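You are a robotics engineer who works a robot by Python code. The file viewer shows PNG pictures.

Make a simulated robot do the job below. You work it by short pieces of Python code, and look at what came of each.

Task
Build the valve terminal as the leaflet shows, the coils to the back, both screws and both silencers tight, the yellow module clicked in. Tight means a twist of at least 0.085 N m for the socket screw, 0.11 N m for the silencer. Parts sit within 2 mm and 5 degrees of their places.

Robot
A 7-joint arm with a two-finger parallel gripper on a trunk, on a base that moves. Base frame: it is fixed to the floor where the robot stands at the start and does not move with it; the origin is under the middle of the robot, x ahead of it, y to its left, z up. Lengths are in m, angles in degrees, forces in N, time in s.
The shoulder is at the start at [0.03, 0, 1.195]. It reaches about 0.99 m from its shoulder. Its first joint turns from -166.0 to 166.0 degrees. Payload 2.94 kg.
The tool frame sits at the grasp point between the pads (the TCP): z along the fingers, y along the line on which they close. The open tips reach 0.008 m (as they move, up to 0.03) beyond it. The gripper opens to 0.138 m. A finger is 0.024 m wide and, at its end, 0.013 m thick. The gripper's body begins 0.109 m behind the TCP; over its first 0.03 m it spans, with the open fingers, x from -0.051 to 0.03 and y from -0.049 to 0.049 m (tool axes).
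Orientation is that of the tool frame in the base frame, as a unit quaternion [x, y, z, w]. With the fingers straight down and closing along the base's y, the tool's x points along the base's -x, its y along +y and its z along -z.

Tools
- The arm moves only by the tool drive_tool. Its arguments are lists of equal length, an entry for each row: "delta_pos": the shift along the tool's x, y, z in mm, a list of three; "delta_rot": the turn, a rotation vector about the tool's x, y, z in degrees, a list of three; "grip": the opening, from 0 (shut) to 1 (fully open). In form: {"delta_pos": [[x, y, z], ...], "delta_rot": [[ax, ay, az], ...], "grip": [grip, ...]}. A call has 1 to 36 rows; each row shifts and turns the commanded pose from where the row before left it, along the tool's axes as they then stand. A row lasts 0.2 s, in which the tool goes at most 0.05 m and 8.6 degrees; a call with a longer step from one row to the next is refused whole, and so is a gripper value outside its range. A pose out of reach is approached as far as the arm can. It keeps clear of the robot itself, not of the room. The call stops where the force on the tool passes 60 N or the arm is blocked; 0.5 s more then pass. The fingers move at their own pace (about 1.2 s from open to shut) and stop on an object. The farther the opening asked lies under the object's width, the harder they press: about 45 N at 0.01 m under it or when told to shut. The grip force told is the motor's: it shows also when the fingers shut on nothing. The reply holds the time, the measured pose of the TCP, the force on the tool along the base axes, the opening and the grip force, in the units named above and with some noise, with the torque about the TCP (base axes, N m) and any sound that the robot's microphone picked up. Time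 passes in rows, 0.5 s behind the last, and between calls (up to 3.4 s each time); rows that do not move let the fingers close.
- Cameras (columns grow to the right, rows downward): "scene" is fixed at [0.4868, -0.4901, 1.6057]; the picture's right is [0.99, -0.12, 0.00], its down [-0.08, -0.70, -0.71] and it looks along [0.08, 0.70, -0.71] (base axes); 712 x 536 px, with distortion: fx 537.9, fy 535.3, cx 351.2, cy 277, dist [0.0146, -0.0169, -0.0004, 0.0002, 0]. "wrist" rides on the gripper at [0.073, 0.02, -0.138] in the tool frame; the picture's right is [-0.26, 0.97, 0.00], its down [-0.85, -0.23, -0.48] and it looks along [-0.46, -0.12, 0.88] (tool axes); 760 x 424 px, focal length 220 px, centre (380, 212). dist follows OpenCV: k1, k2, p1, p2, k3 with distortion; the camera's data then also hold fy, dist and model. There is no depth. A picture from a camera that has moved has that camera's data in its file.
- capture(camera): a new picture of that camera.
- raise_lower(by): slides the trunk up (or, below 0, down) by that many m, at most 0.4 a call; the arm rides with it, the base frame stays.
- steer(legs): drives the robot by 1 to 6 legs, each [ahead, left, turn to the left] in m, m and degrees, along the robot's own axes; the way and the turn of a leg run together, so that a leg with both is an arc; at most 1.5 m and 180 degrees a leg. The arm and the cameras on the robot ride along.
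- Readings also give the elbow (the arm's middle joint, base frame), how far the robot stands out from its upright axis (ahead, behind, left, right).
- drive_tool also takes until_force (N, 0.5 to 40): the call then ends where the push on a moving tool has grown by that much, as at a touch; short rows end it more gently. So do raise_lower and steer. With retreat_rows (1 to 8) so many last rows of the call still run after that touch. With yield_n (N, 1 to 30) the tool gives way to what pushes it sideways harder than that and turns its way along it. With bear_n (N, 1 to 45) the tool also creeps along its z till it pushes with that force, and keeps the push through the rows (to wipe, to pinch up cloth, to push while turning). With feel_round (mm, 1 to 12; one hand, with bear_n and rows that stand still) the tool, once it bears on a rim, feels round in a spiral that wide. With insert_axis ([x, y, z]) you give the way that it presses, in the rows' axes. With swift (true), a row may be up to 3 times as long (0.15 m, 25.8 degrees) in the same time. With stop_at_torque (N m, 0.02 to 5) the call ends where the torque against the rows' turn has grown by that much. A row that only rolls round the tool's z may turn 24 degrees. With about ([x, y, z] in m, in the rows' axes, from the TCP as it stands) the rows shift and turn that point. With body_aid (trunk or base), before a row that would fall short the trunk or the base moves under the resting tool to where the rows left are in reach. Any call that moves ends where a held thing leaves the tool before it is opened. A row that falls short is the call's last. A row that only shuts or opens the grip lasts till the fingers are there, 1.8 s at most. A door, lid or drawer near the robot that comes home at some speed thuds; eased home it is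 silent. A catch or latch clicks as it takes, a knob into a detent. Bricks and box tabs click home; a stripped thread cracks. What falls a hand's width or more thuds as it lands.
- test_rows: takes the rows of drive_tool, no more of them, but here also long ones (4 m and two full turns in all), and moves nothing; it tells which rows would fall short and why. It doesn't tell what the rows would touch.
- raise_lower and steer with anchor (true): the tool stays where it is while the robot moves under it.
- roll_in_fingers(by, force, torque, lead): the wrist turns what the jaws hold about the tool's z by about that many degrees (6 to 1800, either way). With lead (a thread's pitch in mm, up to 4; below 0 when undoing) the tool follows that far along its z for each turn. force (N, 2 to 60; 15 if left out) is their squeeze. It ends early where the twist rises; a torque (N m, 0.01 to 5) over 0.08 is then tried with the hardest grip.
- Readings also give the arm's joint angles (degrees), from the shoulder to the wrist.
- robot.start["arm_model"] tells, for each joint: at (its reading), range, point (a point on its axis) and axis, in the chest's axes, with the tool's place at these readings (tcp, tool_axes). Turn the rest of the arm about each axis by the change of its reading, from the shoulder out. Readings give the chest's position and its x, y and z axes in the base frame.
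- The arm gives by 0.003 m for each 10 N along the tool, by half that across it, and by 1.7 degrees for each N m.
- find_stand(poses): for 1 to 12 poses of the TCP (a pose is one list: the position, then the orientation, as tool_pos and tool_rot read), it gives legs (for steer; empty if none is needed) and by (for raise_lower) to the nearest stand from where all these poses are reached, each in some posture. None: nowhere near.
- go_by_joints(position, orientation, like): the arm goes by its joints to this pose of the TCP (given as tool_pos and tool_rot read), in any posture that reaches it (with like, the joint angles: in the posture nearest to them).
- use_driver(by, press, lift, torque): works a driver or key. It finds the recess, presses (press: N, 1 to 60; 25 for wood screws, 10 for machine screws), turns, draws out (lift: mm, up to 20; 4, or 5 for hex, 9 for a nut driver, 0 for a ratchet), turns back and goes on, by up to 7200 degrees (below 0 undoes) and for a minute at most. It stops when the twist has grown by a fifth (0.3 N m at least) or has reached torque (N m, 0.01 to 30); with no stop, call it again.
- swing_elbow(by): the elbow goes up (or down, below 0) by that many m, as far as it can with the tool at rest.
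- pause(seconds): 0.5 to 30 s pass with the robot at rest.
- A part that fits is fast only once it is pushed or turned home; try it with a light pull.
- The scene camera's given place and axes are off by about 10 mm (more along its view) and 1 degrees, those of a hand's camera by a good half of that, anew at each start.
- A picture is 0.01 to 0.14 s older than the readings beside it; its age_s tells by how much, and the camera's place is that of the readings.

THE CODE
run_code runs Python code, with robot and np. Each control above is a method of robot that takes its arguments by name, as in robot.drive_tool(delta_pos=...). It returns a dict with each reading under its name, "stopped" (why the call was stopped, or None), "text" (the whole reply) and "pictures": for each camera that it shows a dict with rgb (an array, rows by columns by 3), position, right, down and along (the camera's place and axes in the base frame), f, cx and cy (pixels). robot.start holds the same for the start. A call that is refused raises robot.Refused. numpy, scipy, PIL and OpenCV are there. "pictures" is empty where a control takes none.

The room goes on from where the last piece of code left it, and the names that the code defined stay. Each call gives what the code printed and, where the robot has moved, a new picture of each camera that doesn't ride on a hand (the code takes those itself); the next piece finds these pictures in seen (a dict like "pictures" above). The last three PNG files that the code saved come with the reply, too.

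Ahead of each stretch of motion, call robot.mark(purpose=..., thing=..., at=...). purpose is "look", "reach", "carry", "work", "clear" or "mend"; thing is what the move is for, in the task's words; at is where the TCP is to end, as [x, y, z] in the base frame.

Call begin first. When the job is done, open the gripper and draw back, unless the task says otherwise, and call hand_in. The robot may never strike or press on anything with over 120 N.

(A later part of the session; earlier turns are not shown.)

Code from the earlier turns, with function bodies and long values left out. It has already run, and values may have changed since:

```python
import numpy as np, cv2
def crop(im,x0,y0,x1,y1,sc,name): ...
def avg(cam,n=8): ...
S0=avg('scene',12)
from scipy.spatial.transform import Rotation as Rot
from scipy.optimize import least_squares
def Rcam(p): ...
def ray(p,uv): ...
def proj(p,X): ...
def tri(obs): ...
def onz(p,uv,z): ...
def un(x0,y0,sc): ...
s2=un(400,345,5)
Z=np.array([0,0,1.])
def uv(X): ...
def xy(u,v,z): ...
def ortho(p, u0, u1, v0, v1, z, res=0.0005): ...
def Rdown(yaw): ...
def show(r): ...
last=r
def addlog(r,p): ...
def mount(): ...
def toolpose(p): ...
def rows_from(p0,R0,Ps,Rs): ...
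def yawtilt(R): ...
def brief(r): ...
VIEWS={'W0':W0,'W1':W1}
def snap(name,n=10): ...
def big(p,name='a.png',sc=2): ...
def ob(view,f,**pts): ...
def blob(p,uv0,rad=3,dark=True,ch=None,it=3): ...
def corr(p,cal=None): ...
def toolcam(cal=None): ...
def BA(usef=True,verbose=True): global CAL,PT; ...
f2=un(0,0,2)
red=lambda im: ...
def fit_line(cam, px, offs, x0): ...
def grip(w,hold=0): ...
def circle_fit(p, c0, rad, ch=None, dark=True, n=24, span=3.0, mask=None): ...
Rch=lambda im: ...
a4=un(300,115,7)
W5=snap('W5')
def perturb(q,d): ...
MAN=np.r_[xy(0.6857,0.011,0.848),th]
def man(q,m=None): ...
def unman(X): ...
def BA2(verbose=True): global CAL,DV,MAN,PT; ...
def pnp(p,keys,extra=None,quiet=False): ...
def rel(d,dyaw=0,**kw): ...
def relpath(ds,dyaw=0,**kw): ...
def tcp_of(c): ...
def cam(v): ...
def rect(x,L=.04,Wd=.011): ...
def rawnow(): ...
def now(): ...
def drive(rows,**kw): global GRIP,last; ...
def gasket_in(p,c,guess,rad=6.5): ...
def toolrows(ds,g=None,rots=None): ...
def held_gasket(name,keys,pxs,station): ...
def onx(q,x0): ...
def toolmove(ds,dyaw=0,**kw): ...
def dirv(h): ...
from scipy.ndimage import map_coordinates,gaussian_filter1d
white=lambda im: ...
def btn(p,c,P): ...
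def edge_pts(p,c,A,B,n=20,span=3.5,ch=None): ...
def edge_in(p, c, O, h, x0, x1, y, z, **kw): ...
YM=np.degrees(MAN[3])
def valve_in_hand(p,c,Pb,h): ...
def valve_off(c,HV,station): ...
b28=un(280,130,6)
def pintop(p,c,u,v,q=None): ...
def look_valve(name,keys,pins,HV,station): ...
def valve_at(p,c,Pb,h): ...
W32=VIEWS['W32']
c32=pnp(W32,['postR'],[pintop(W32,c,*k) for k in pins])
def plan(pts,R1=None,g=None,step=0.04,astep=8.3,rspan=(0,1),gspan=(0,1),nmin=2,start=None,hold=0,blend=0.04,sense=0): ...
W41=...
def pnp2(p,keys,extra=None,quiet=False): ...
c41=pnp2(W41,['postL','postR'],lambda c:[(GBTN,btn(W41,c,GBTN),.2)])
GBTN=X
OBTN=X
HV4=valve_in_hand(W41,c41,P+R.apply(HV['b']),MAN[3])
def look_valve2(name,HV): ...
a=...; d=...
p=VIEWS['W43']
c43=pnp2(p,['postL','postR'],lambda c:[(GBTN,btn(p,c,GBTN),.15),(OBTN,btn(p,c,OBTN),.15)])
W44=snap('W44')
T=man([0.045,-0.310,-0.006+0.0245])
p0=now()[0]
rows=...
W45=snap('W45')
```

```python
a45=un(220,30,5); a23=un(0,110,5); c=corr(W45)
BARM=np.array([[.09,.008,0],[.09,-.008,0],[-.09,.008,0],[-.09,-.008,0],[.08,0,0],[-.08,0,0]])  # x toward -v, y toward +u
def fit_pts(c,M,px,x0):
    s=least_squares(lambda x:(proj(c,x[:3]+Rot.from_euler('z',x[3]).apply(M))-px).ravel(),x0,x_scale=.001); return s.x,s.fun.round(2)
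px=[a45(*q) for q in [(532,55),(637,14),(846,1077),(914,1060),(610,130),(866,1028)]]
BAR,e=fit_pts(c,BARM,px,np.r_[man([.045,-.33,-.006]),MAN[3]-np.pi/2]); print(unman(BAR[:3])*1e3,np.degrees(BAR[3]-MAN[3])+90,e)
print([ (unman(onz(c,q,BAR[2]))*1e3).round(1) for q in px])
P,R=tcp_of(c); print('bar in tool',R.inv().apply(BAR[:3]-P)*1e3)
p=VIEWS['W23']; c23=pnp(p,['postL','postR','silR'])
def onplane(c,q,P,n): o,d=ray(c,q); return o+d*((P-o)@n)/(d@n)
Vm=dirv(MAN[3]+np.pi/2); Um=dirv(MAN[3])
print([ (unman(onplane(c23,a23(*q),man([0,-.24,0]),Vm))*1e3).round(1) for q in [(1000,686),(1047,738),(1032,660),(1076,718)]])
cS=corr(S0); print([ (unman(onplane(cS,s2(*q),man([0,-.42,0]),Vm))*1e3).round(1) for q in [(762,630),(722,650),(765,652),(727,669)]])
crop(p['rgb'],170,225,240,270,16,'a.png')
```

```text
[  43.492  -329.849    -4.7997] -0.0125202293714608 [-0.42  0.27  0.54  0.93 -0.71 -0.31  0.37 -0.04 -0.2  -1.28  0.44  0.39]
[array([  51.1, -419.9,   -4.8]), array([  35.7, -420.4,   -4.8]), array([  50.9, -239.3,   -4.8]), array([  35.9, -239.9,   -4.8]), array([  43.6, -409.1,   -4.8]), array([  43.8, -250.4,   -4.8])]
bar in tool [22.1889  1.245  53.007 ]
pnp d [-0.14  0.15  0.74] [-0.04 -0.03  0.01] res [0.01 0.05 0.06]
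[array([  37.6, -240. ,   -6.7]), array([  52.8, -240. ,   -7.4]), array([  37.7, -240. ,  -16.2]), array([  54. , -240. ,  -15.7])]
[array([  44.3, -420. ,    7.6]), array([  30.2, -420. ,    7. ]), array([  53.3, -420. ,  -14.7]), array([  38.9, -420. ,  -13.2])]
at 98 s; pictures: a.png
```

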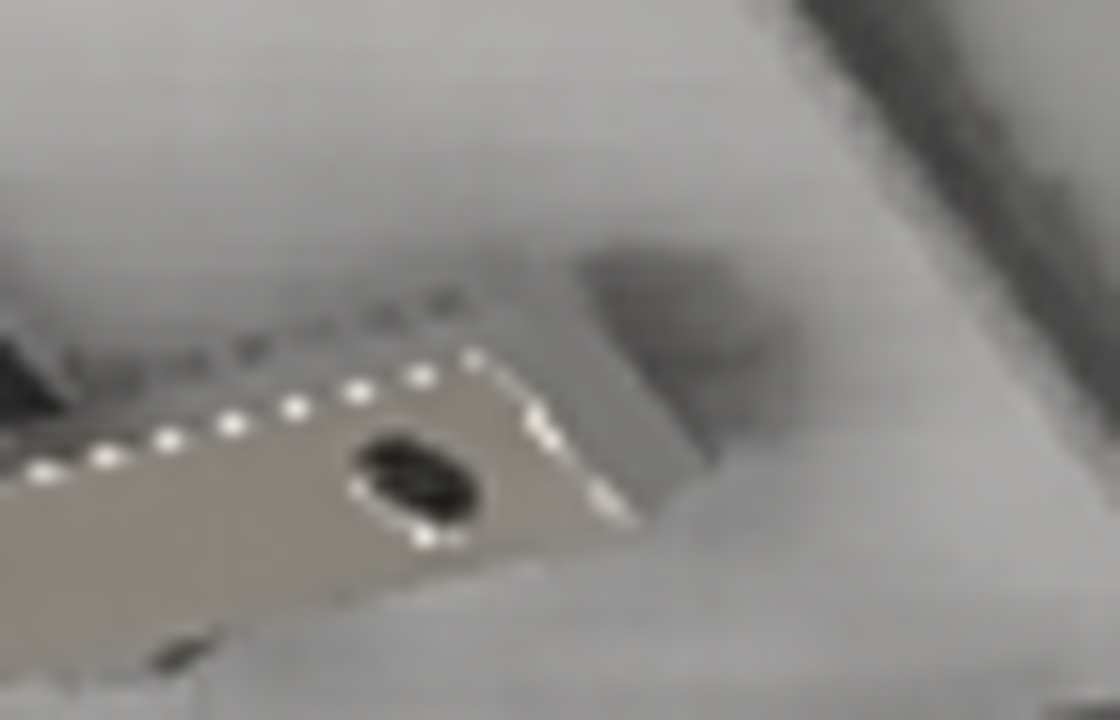

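```python
drive(toolmove([[1.9,0.6,31.0]],step=0.015))
grip(0.008)
W46=snap('W46'); crop(W46['rgb'],220,20,500,300,5,'c.png')
assert 0.0145<last['opening']<0.0175
T=man([-0.0075,0.020,0.0365+0.031+0.026])
robot.mark(purpose='carry',thing='clamp bar',at=list(man([-0.006,0.02,0.0675])))
p0=now()[0]
rows=plan([np.r_[p0[:2],0.965],np.r_[T[:2],0.965],T],Rdown(YM+90),hold=1,blend=0.03)
drive(rows); W47=snap('W47'); big(W47); crop(W47['rgb'],220,20,500,300,5,'b.png')
```

```text
t 99.4 uvz [ 0.7258 -0.2989  0.8692] read [ 0.7265 -0.3005  0.8676] yaw/tilt [89.75  0.17  0.14] F [-0.1  0.3 -0.2] M [-0.01 -0.01  0.  ] open 0.0286 gf 0.0 stop None ["joints allow a turn about the tool's z of: [330.0, -90.0]"]
t 100.5 uvz [ 0.7258 -0.299   0.8693] read [ 0.7264 -0.3007  0.8676] yaw/tilt [89.75  0.2   0.15] F [-0.1  0.   1.2] M [-0.01 -0.04  0.  ] open 0.0161 gf 27.3 stop None ['mean force: [-0.25, -0.03, -0.04]', "joints allow a turn about the tool's z of: [330.0, -90.0]"]
t 103.8 uvz [0.6763 0.0335 0.9441] read [0.6771 0.03   0.9422] yaw/tilt [89.76  0.23  0.22] F [ 0.  -0.5 -1.5] M [ 0.04 -0.03  0.  ] open 0.0161 gf 26.8 stop None ["joints allow a turn about the tool's z of: [310.0, -140.0]"]
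at 104 s; pictures: scene, c.png, a.png, b.png
```

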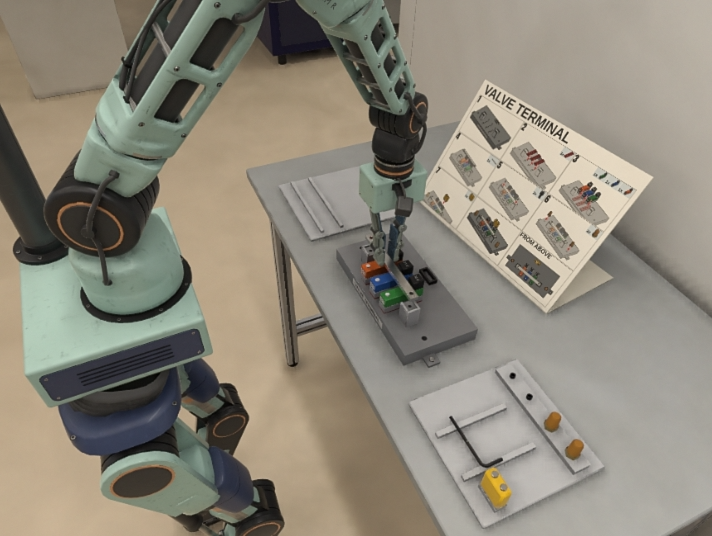

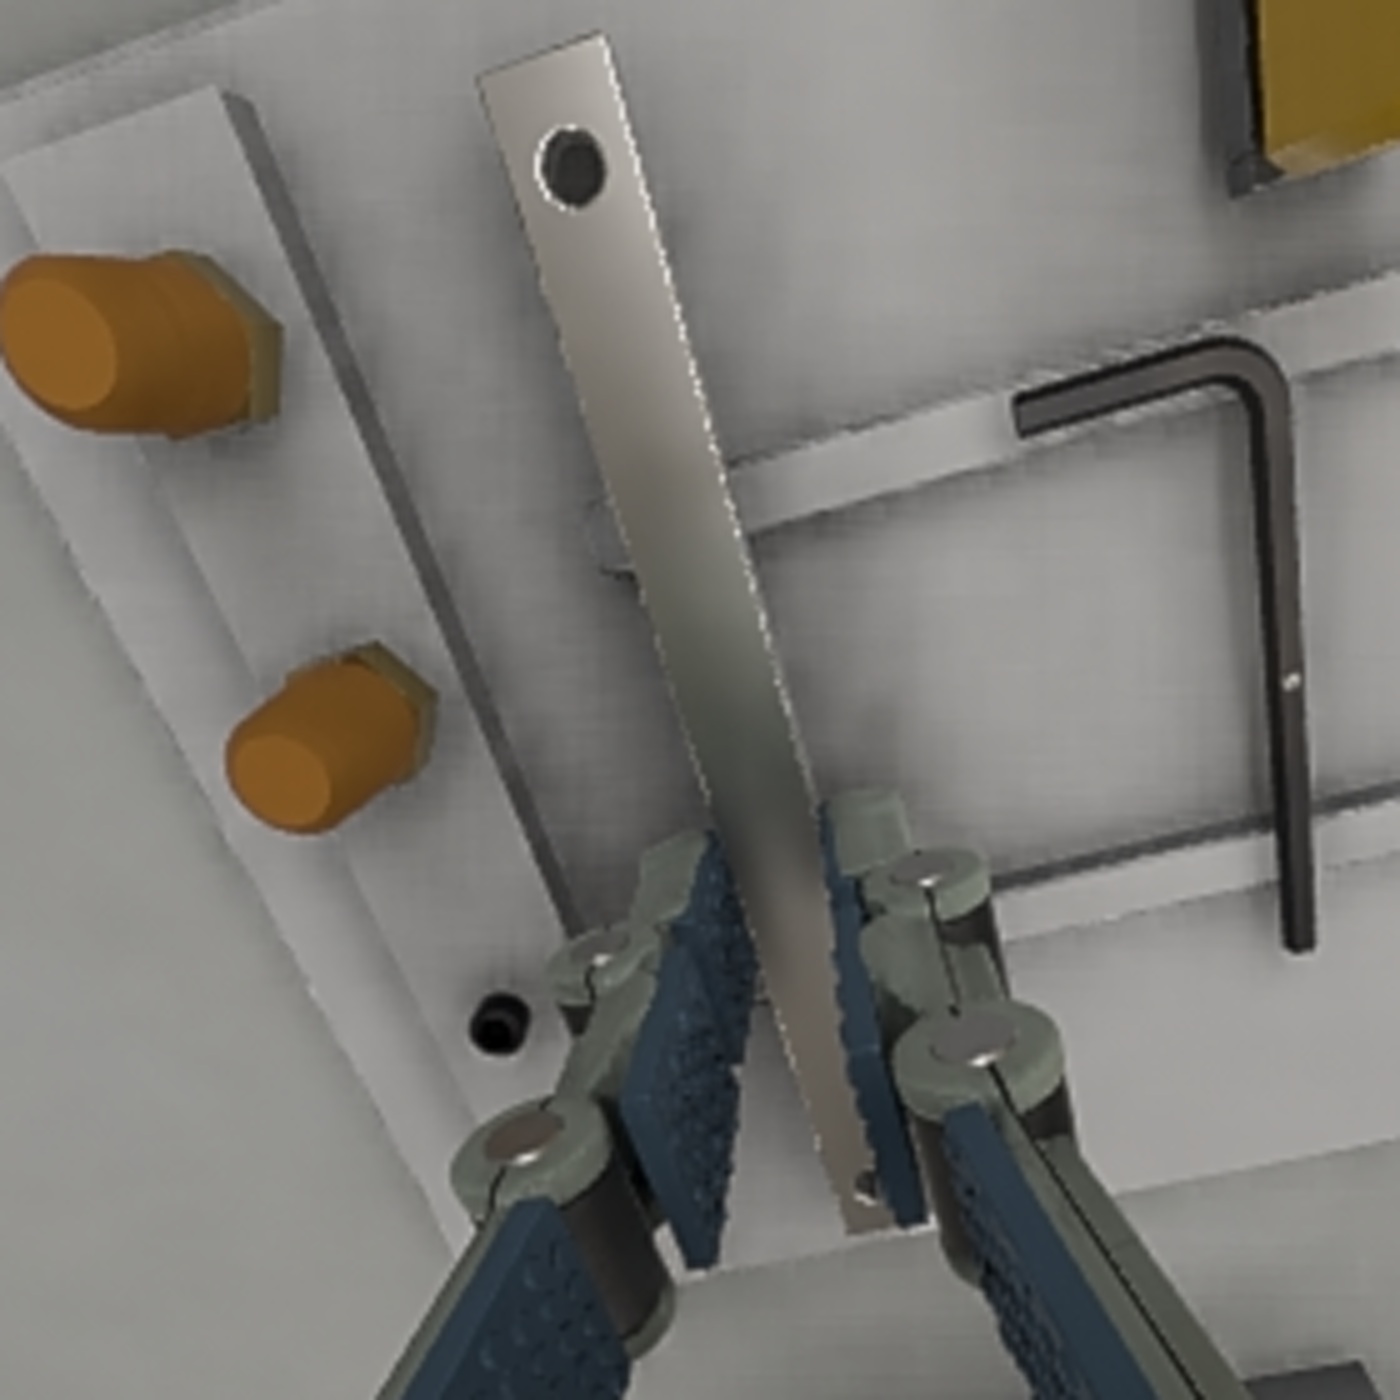

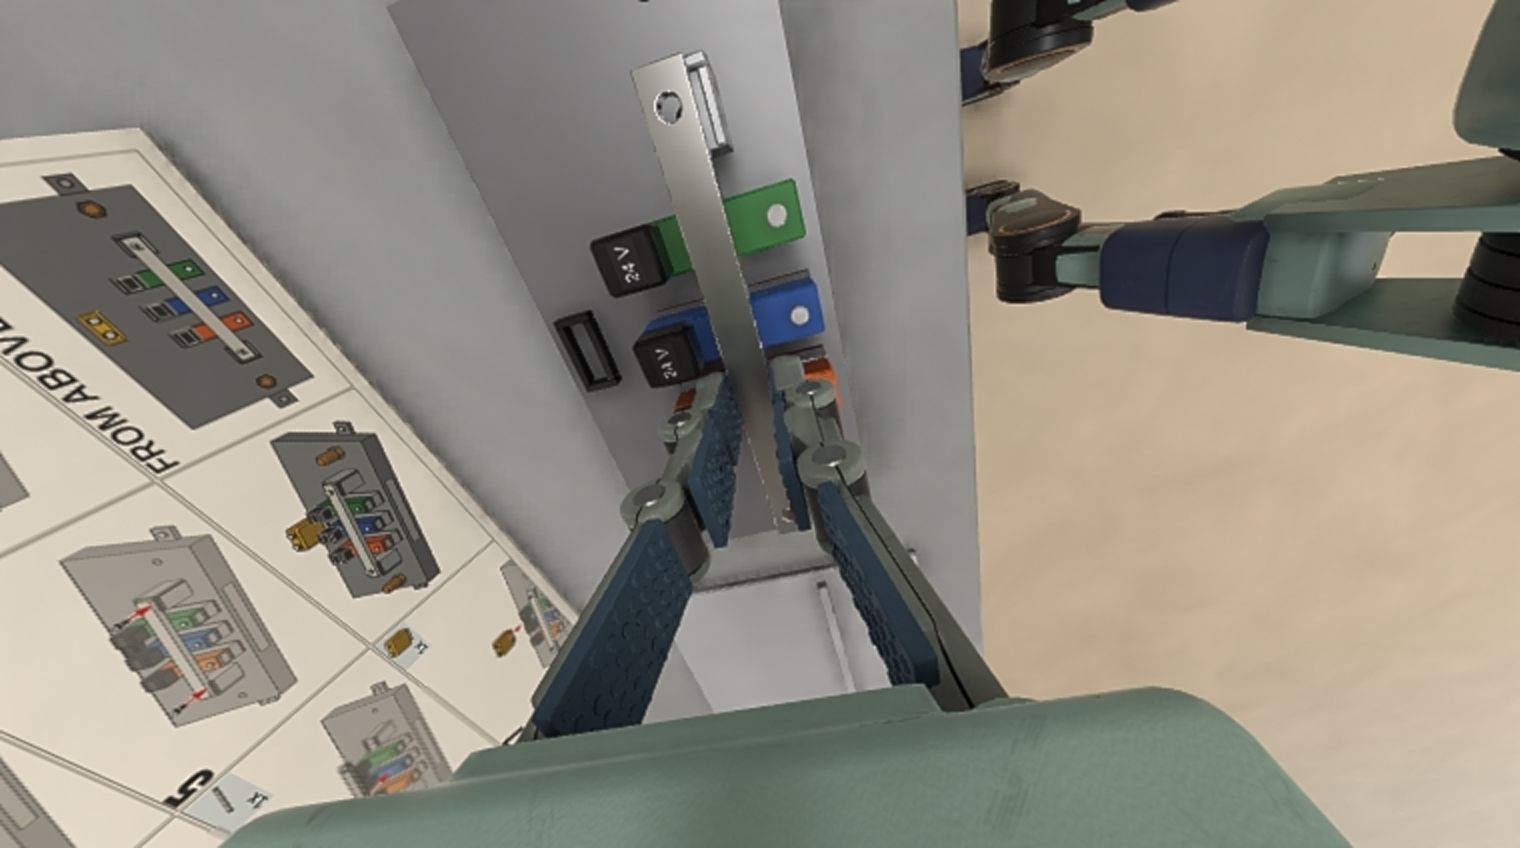

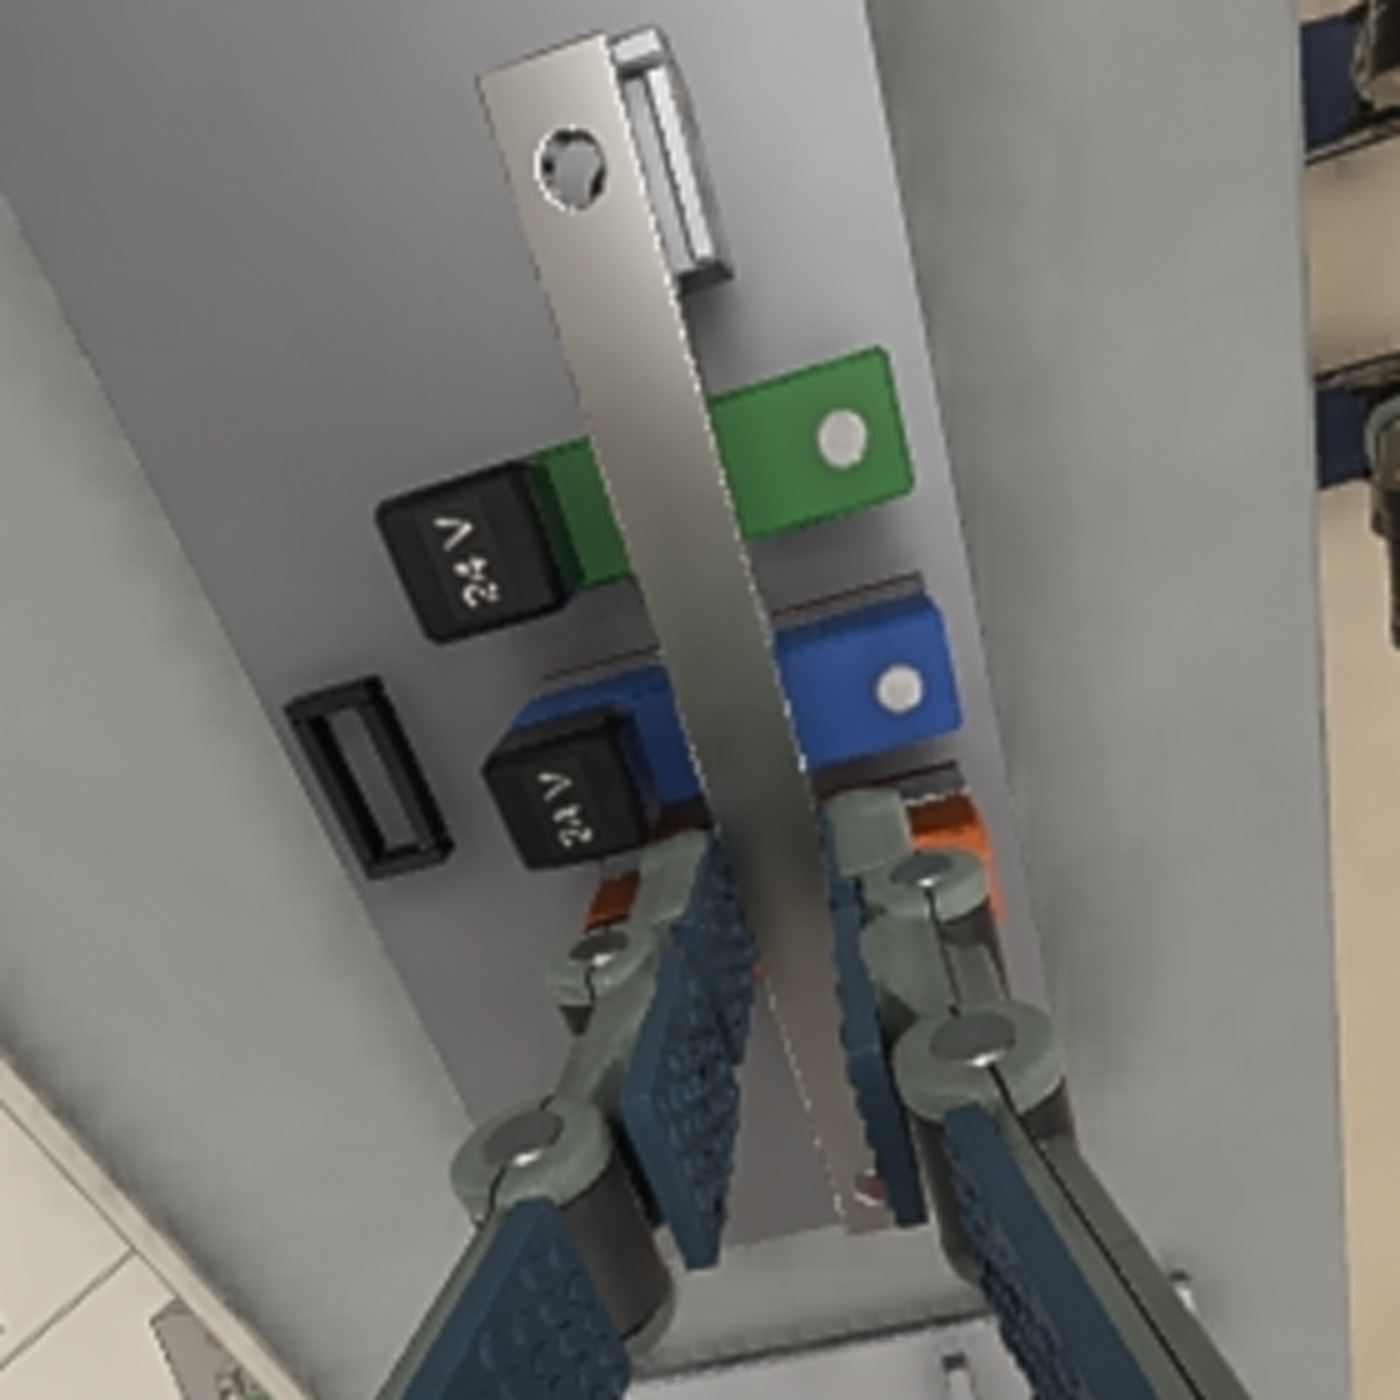

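```python
def patch(p,c,P,half,res=0.00025):
    g=np.arange(-half,half+1e-9,res); a,b=np.meshgrid(g,g,indexing='ij')
    q=proj(c,P+a.reshape(-1,1)*Um+b.reshape(-1,1)*Vm)
    return map_coordinates(p['rgbf'].mean(2),[q[:,1],q[:,0]],order=3).reshape(len(g),len(g)).astype(np.float32)
def match(pr,cr,p,c,P,half=0.007,srch=0.004,res=0.00025,sg=.15):
    t=patch(pr,cr,P,half); im=patch(p,c,P,half+srch); m=cv2.matchTemplate(im,t,cv2.TM_CCOEFF_NORMED)
    i,j=np.unravel_index(m.argmax(),m.shape); i=np.clip(i,1,m.shape[0]-2); j=np.clip(j,1,m.shape[1]-2)
    di=.5*(m[i-1,j]-m[i+1,j])/(m[i-1,j]-2*m[i,j]+m[i+1,j]); dj=.5*(m[i,j-1]-m[i,j+1])/(m[i,j-1]-2*m[i,j]+m[i,j+1])
    sh=((i+di)*res-srch)*Um+((j+dj)*res-srch)*Vm
    return (P,proj(c,P+sh)[0],sg if m[i,j]>.7 else 3.)
def pnp3(p,ex,c=None,quiet=False):
    c=corr(p); X=np.array([e[0] for e in ex]);px=np.array([e[1] for e in ex]);sg=np.array([e[2] for e in ex])[:,None]
    s=least_squares(lambda d:np.r_[((proj(perturb(c,d),X)-px)/sg).ravel(),d[:3]/.0008,d[3:]/.0015],np.zeros(6),loss='soft_l1',x_scale=.001); d=s.x; cc=perturb(c,d)
    if not quiet: print('pnp d',(uv(d[:3])*1e3).round(2),np.degrees(uv(d[3:])).round(2),'res',np.linalg.norm(proj(cc,X)-px,axis=1).round(2),sg.ravel())
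    return cc
c44=pnp2(W44,['postL','postR'],lambda c:[(GBTN,btn(W44,c,GBTN),.15),(OBTN,btn(W44,c,OBTN),.15)])
BBTN=onz(c44,btn(W44,c44,man([-.03,0,.0395])),MAN[2]+.03955); print('blue button',unman(BBTN)*1e3)
# height of the coil label, from two opposite views
Pc=man([.028,-.0405,.057]); m=match(W44,c44,W32,c32,Pc); X,e=tri([(c44,proj(c44,Pc)[0]),(c32,m[1])]); print('green label',unman(X)*1e3,e); GLAB=X
BLAB=onz(c44,proj(c44,man([.028,0,.057]))[0],GLAB[2])
def man_by_valves(p):
    c=corr(p); ex=[(P,btn(p,c,P),.12) for P in (GBTN,BBTN)]+[match(W44,c44,p,c,P) for P in (GLAB,BLAB)]
    return pnp3(p,ex)
c47=man_by_valves(W47)
for p,c in ((W44,c44),(W47,c47)):
    print('front',edge_in(p,c,man([0,0,0]),MAN[3]+np.pi/2,-.11,-.01,.05,0),'back',edge_in(p,c,man([0,0,0]),MAN[3]+np.pi/2,-.12,-.03,-.1,0),'pocket',edge_in(p,c,man([-.006,-.08,.0365]),MAN[3]+np.pi/2,-.006,.009,.0085,0,span=1.5))
b46=un(220,20,5)
BARM=np.array([[.091,.008,0],[.091,-.008,0],[-.091,.008,0],[.08,0,0]])
pxb=[b46(*q) for q in [(476,77),(609,30),(846,1235),(570,168)]]
def bar_off(p,c):
    x,e=fit_pts(c,BARM,pxb,np.r_[man([-.006,0,.06]),MAN[3]-np.pi/2]); d=(unman(x[:3])-[-.006,0,.0445])*1e3; P,R=tcp_of(c)
    print('bar off',d,np.degrees(x[3]-MAN[3])+90,e,'in tool',R.inv().apply(x[:3]-P)*1e3,yawtilt(R))
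    O=man([-.006,0,0]); O[2]=x[2]
    print('back edge',edge_in(p,c,O,MAN[3]+np.pi/2,-.088,-.055,-.008-d[0]*1e-3,0,span=2),edge_in(p,c,O,MAN[3]+np.pi/2,-.088,.088,-.008-d[0]*1e-3,0,span=2,n=60),'front edge',edge_in(p,c,O,MAN[3]+np.pi/2,-.088,.005,.008-d[0]*1e-3,0,span=2,n=40))
    return d,np.degrees(x[3]-MAN[3])+90
d,a=bar_off(W47,c47)
x,e=fit_pts(corr(W46),BARM,pxb,BAR); P,R=tcp_of(corr(W46)); print('at pick',unman(x[:3])*1e3,np.degrees(x[3]-MAN[3])+90,R.inv().apply(x[:3]-P)*1e3)
```

```text
pnp d [1.19 0.85 0.15] [-0.02 -0.03 -0.02] res [0.01 0.08 0.08 0.06 0.14 0.19]
blue button [-30.375    0.1444  39.55  ]
green label [ 27.8631 -40.5997  57.377 ] [np.float64(0.023854270876793295), np.float64(0.021198229430515816)]
pnp d [ 1.25 -1.24 -0.43] [-0.03 -0.02 -0.02] res [0.1  0.27 0.02 0.16] [0.12 0.12 0.15 0.15]
front [49.4901 -0.0353  0.0673] back [-99.5584   0.0207   0.0484] pocket [ 8.2849 -0.1899  0.0137]
front [49.1286 -0.1624  0.0434] back [-100.0464   -0.0406    0.0825] pocket [ 9.2065 -0.073   0.033 ]
bar off [ 0.4622  1.2477 24.3222] -0.22975306299157694 [-0.13 -0.14 -0.57  0.22 -0.04  0.05  0.75 -0.11] in tool [19.0426  0.2343 23.789 ] [89.7376  0.248   0.1877]
back edge [-8.1219 -0.2465  0.0898] [-8.5114 -0.5167  0.2465] front edge [7.6912 0.1894 0.0902]
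at pick [  44.725  -329.7152   -5.5489] -0.20648000244794673 [19.067   0.2299 23.8322]
at 104 s; pictures: none, as the robot has not moved
```

```python
drive(relpath([[-0.7,-1.25,-2],[-0.5,-1.25,-16.5]],0.2,step=0.005,rspan=(0,.2),blend=0.001),until_force=4)
W48=snap('W48'); crop(W48['rgb'],260,20,440,200,7,'b.png')
c48=man_by_valves(W48); d,a=bar_off(W48,c48)
p,c=W48,c48
print('front',edge_in(p,c,man([0,0,0]),MAN[3]+np.pi/2,-.11,-.01,.05,0),'back',edge_in(p,c,man([0,0,0]),MAN[3]+np.pi/2,-.12,-.03,-.1,0))
```

```text
t 105.3 uvz [0.6754 0.0297 0.9279] read [0.6775 0.0286 0.9271] yaw/tilt [89.88  0.1   0.15] F [ 0.1  0.4 -1.7] M [ 0.02 -0.01 -0.01] open 0.0161 gf 26.9 stop None ["joints allow a turn about the tool's z of: [310.0, -140.0]"]
pnp d [ 1.48  0.18 -0.5 ] [ 0.02 -0.02 -0.08] res [0.05 0.27 0.08 0.04] [0.12 0.12 0.15 0.15]
bar off [-0.1586 -1.1241  8.1491] -0.17028013745824921 [-0.13 -0.15 -0.57  0.23 -0.04  0.05  0.75 -0.12] in tool [19.0573  0.2325 23.8226] [89.7925  0.1177  0.1683]
back edge [-7.9589  0.0401  0.1467] [-7.9712 -0.0292  0.2116] front edge [8.2351 0.1753 0.0624]
front [49.545  -0.0308  0.0322] back [-99.8818  -0.0569   0.065 ]
at 105 s; pictures: scene, b.png
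```

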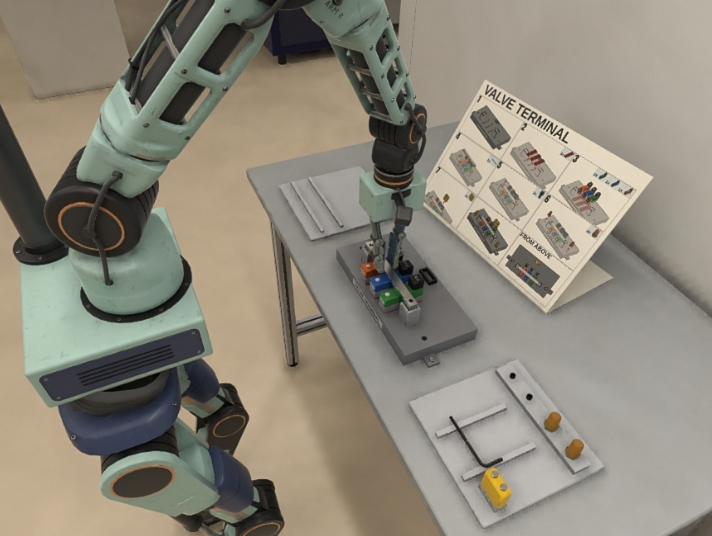

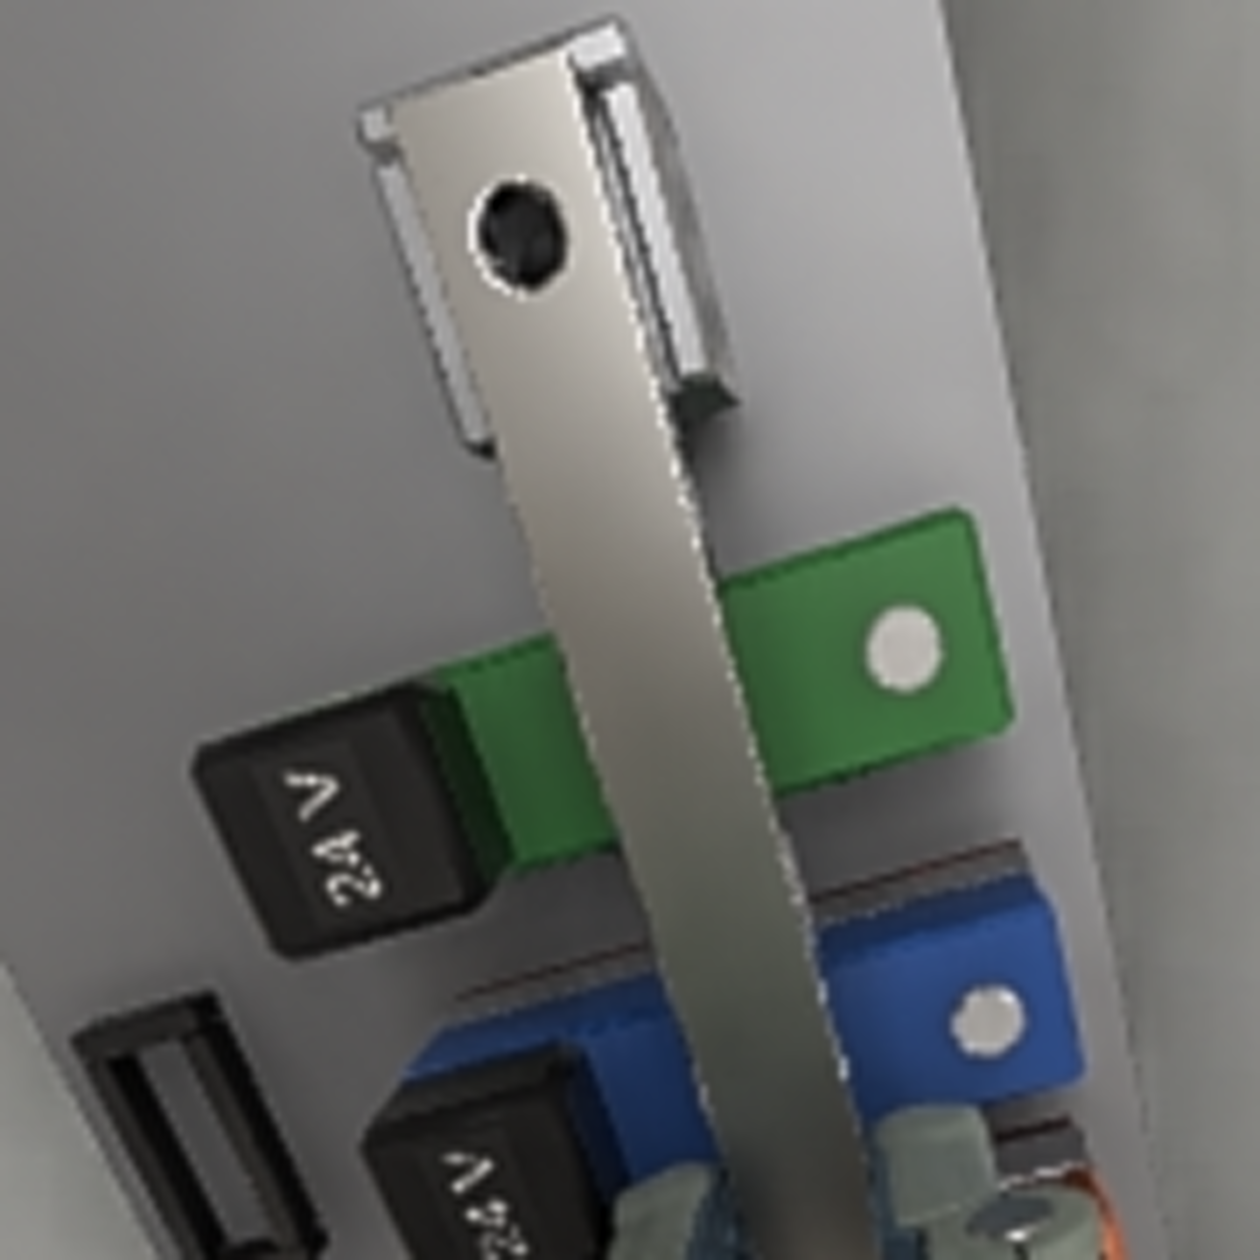

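```python
drive(rel([0.15,0.65,-1.3],0.1,step=0.004))
W49=snap('W49'); c49=man_by_valves(W49); d,a=bar_off(W49,c49)
if abs(d[1])<0.7 and abs(d[0])<0.7:
    drive(relpath([[-.6*d[0],-.6*d[1],-0.6],[-.6*d[0],-.6*d[1],-d[2]-1.2]],0,step=0.002,blend=0.0005),until_force=6)
    W50=snap('W50'); c50=man_by_valves(W50); d,a=bar_off(W50,c50); crop(W50['rgb'],240,20,460,290,5,'b.png')
```

```text
t 106.0 uvz [0.6753 0.0324 0.927 ] read [0.6775 0.0303 0.9259] yaw/tilt [89.82  0.12  0.19] F [ 0.5  0.4 -1.4] M [ 0.01 -0.    0.03] open 0.0161 gf 26.9 stop None ["joints allow a turn about the tool's z of: [310.0, -140.0]"]
pnp d [ 1.82 -1.08 -0.83] [-0.01 -0.01 -0.02] res [0.11 0.4  0.08 0.09] [0.12 0.12 0.15 0.15]
bar off [0.0118 0.3545 6.8587] -0.16435258939149833 [-0.13 -0.15 -0.56  0.23 -0.04  0.05  0.75 -0.12] in tool [19.0484  0.234  23.8066] [89.8008  0.136   0.1837]
back edge [-7.7324  0.3212  0.103 ] [-8.1211  0.0033  0.2206] front edge [8.1118 0.2244 0.0565]
t 107.6 uvz [0.6759 0.0312 0.9188] read [0.6772 0.0297 0.9194] yaw/tilt [89.74  0.19  0.14] F [-1.5  0.3  3.2] M [ 0.01 -0.03  0.  ] open 0.0161 gf 27.0 stop None ["joints allow a turn about the tool's z of: [310.0, -140.0]"]
pnp d [1.04 0.18 0.41] [ 0.   -0.04 -0.01] res [0.06 0.17 0.03 0.13] [0.12 0.12 0.15 0.15]
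bar off [-0.1142  0.4089 -0.0376] -0.2309870549970725 [-0.12 -0.14 -0.57  0.23 -0.04  0.05  0.75 -0.13] in tool [19.0692  0.2293 23.8336] [89.7295  0.2338  0.1393]
back edge [-7.3125  0.2199  0.0573] [-7.8738 -0.1857  0.195 ] front edge [ 8.0791 -0.039   0.0537]
at 108 s; pictures: scene, b.png
```

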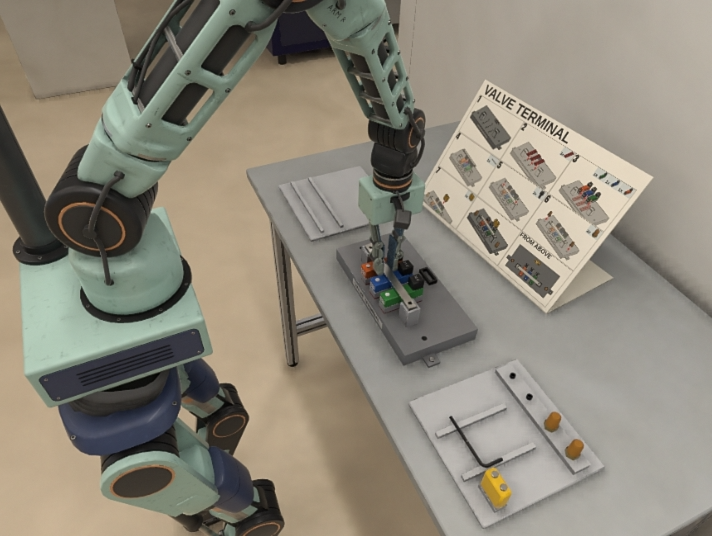

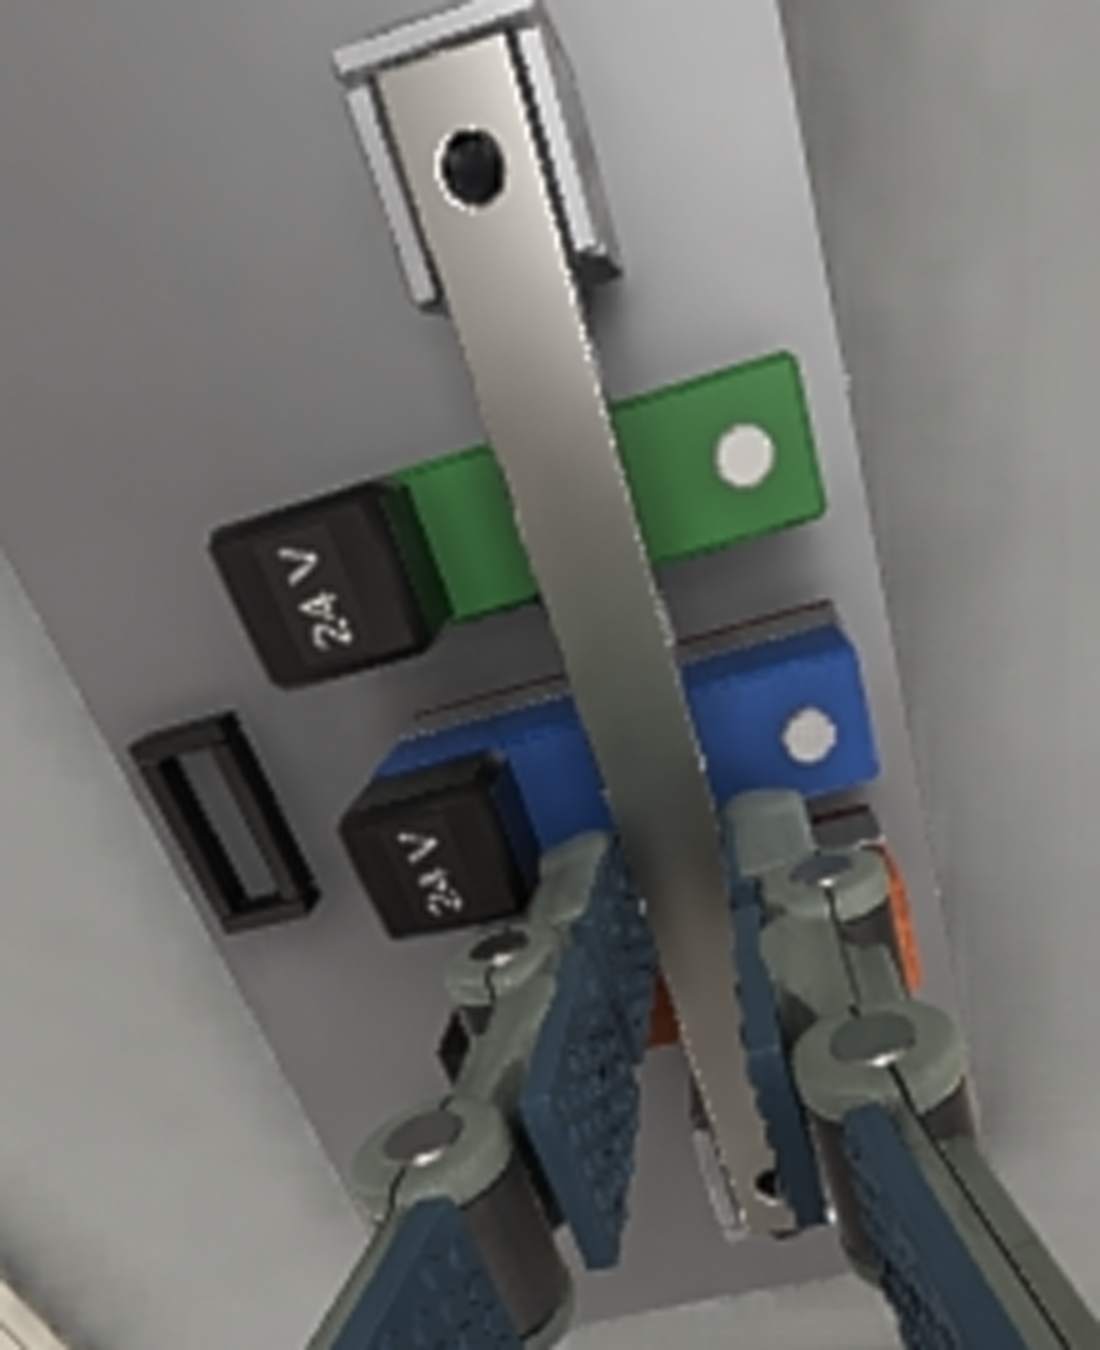

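```python
robot.mark(purpose='clear',thing='clamp bar',at=list(now()[0]+0.025*Z))
drive(toolrows([[0,0.3,-0.8],[0,0,0]],0.0194))
W51=snap('W51'); crop(W51['rgb'],240,20,460,290,4,'c.png')
T=man([0.0999,-0.2548,-0.0085+0.030])
robot.mark(purpose='reach',thing='first socket screw',at=list(T))
p0=now()[0]
rows=plan([np.r_[p0[:2],0.975],np.r_[T[:2],0.955],T+0.022*Z],Rdown(YM+90),g=0.023,gspan=(.2,.8),hold=1,blend=0.025)
assert last['opening']>0.018
drive(rows); W52=snap('W52'); big(W52); crop(W52['rgb'],330,140,430,240,12,'b.png')
```

```text
t 108.8 uvz [0.675  0.0305 0.9198] read [0.6761 0.0287 0.9177] yaw/tilt [89.8   0.19  0.06] F [0.6 0.5 0.9] M [-0.04  0.   -0.01] open 0.0197 gf 0.0 stop None ["joints allow a turn about the tool's z of: [310.0, -140.0]"]
t 111.9 uvz [ 0.7818 -0.2442  0.8946] read [ 0.7826 -0.2449  0.8936] yaw/tilt [89.82 -0.05 -0.24] F [0.3 0.5 0. ] M [ 0.01 -0.01 -0.02] open 0.0225 gf 0.0 stop None ["joints allow a turn about the tool's z of: [320.0, -90.0]"]
at 112 s; pictures: scene, c.png, a.png, b.png
```

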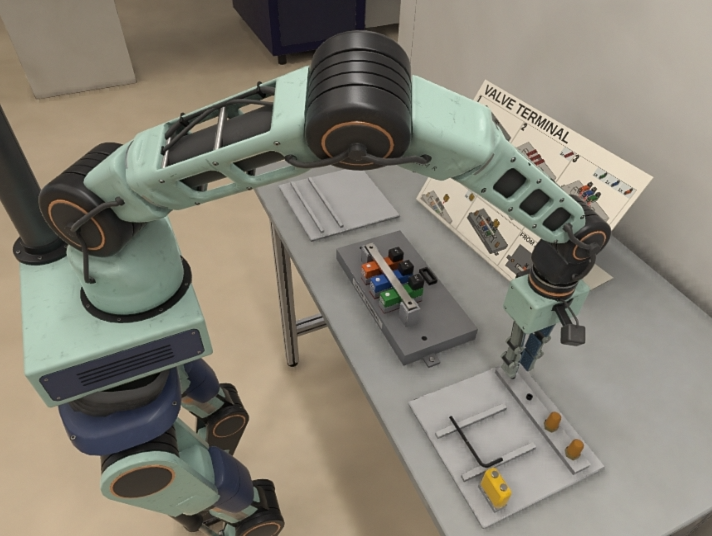

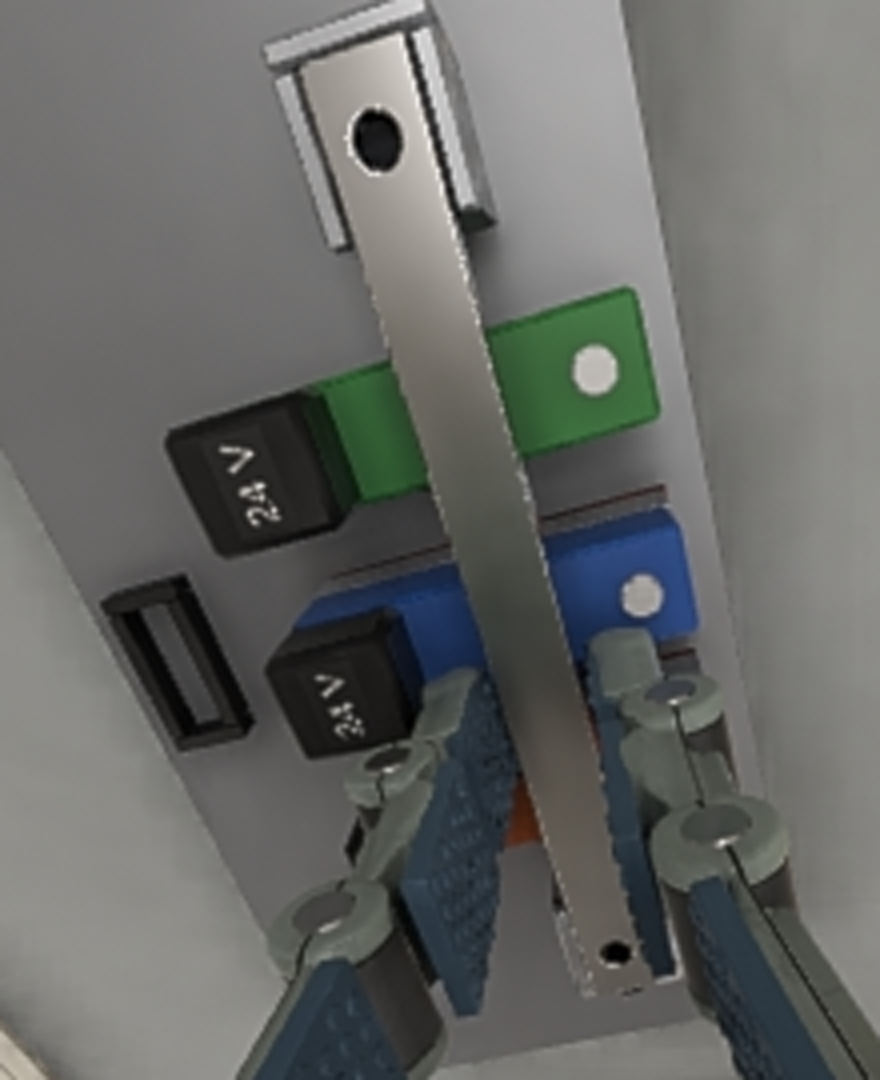

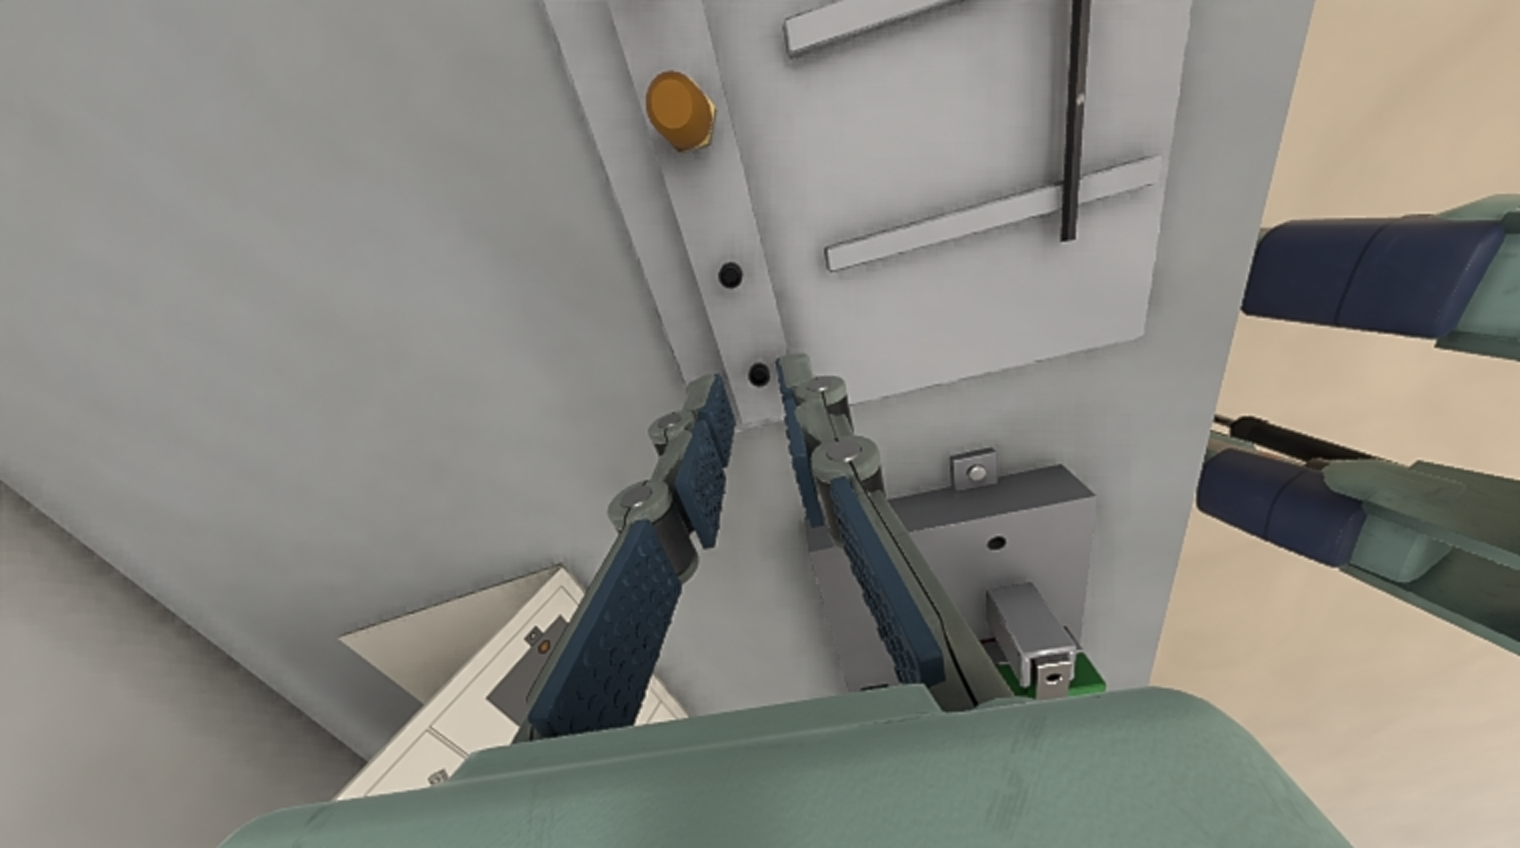

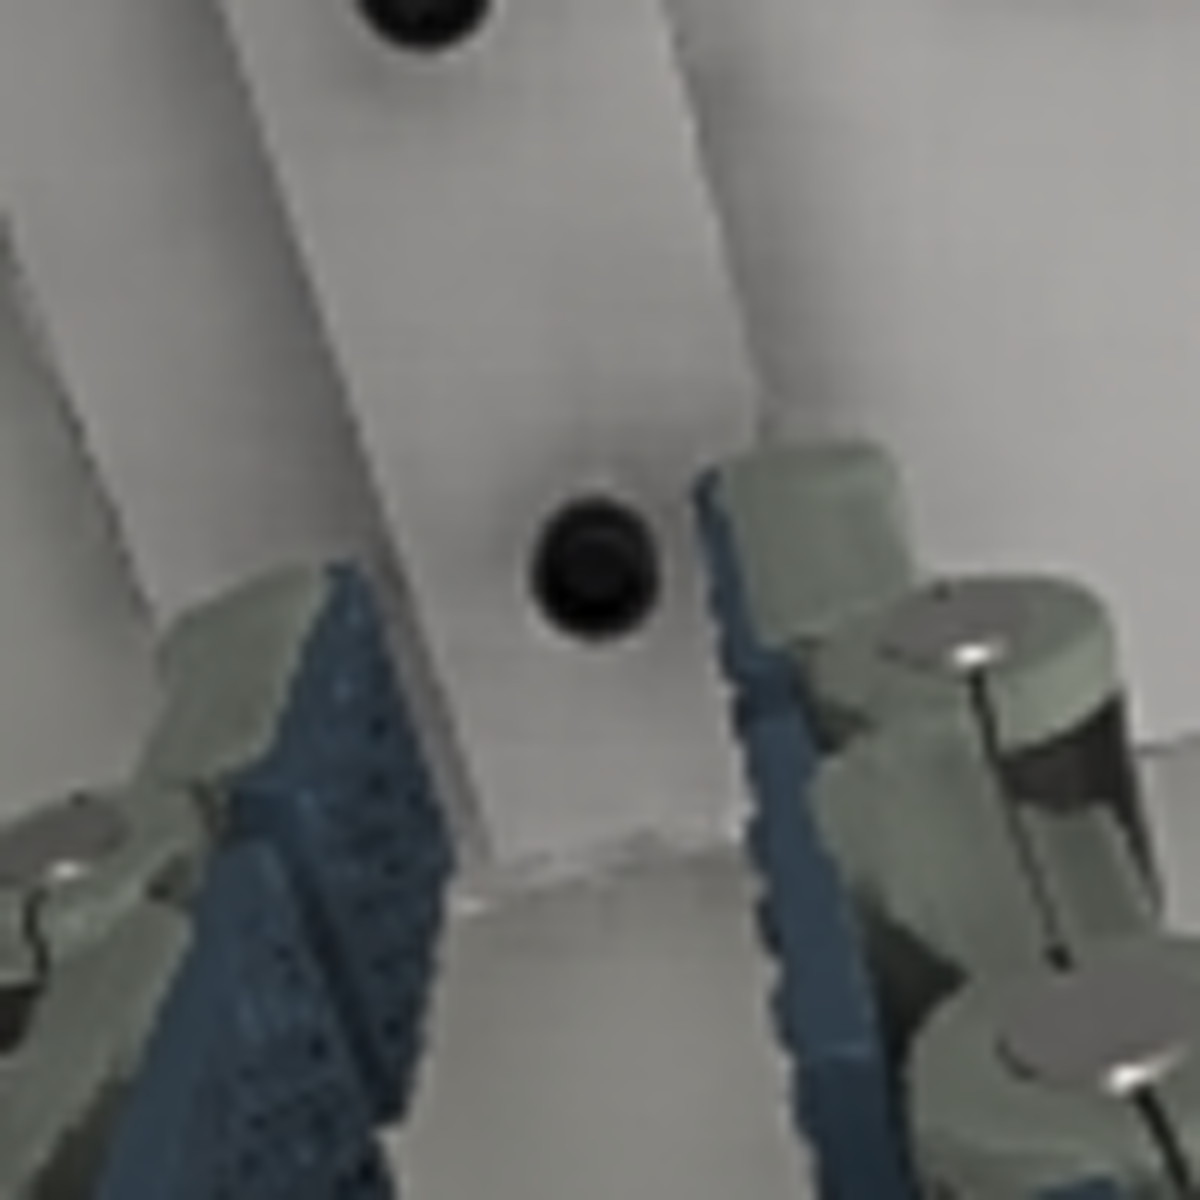

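```python
c52=pnp(W52,['silR'],[(man([-.0495,-.15,0]),f2(1095,494),.4)])
c5=pnp(W5,['p1a','p1b','p1c','p3a','p3b','postL','postR','silL'],quiet=True)
SC={}
for k in ('scr1','scr2'):
    ob_=[(c,blob(p,proj(c,PT[k])[0],8,it=6)) for p,c in ((W52,c52),(VIEWS['W23'],c23),(W5,c5))]
    X,e=tri(ob_); SC[k]=X; print(k,unman(X)*1e3,np.round(e,2))
    q,ax=circle_fit(W52,ob_[0][1],5.7); dep=(X-c52['position'])@c52['along']; print(np.array(ax)*dep/219.5*1e3)
P,R=tcp_of(c52); print('tcp',unman(P)*1e3,yawtilt(R),'scr1 in tool',R.inv().apply(SC['scr1']-P)*1e3)
X,e=tri([(c52,un(330,140,12)(495,862)),(c23,a23(1256,905))]); print('block corner',unman(X)*1e3,e)
print([ (unman(onplane(c23,a23(*q),X,Vm))*1e3).round(1) for q in [(1186,821),(1256,905),(1206,794),(1270,880)]])
crop(VIEWS['W23']['rgb'],175,275,240,315,18,'a.png')
```

```text
pnp d [0.88 0.11 0.09] [ 0.   -0.01 -0.09] res [0.05 0.78]
scr1 [ 100.0568 -254.8072   -7.1928] [0.26 0.28 0.31]
[ 9.6784 10.6922]
scr2 [ 100.0934 -299.8889   -7.2262] [0.38 0.34 0.36]
[ 9.7123 10.6849]
tcp [ 101.4971 -255.4331   43.7472] [89.7239 -0.0395 -0.2377] scr1 in tool [-0.8396  1.4051 50.9379]
block corner [ 115.514  -229.6639  -13.0691] [np.float64(0.15327788389487262), np.float64(0.1235096639846108)]
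[array([  85.6, -229.7,  -12.2]), array([ 115.3, -229.7,  -13.1]), array([  85.2, -229.7,  -20.9]), array([ 114.7, -229.7,  -20.5])]
at 112 s; pictures: a.png
```

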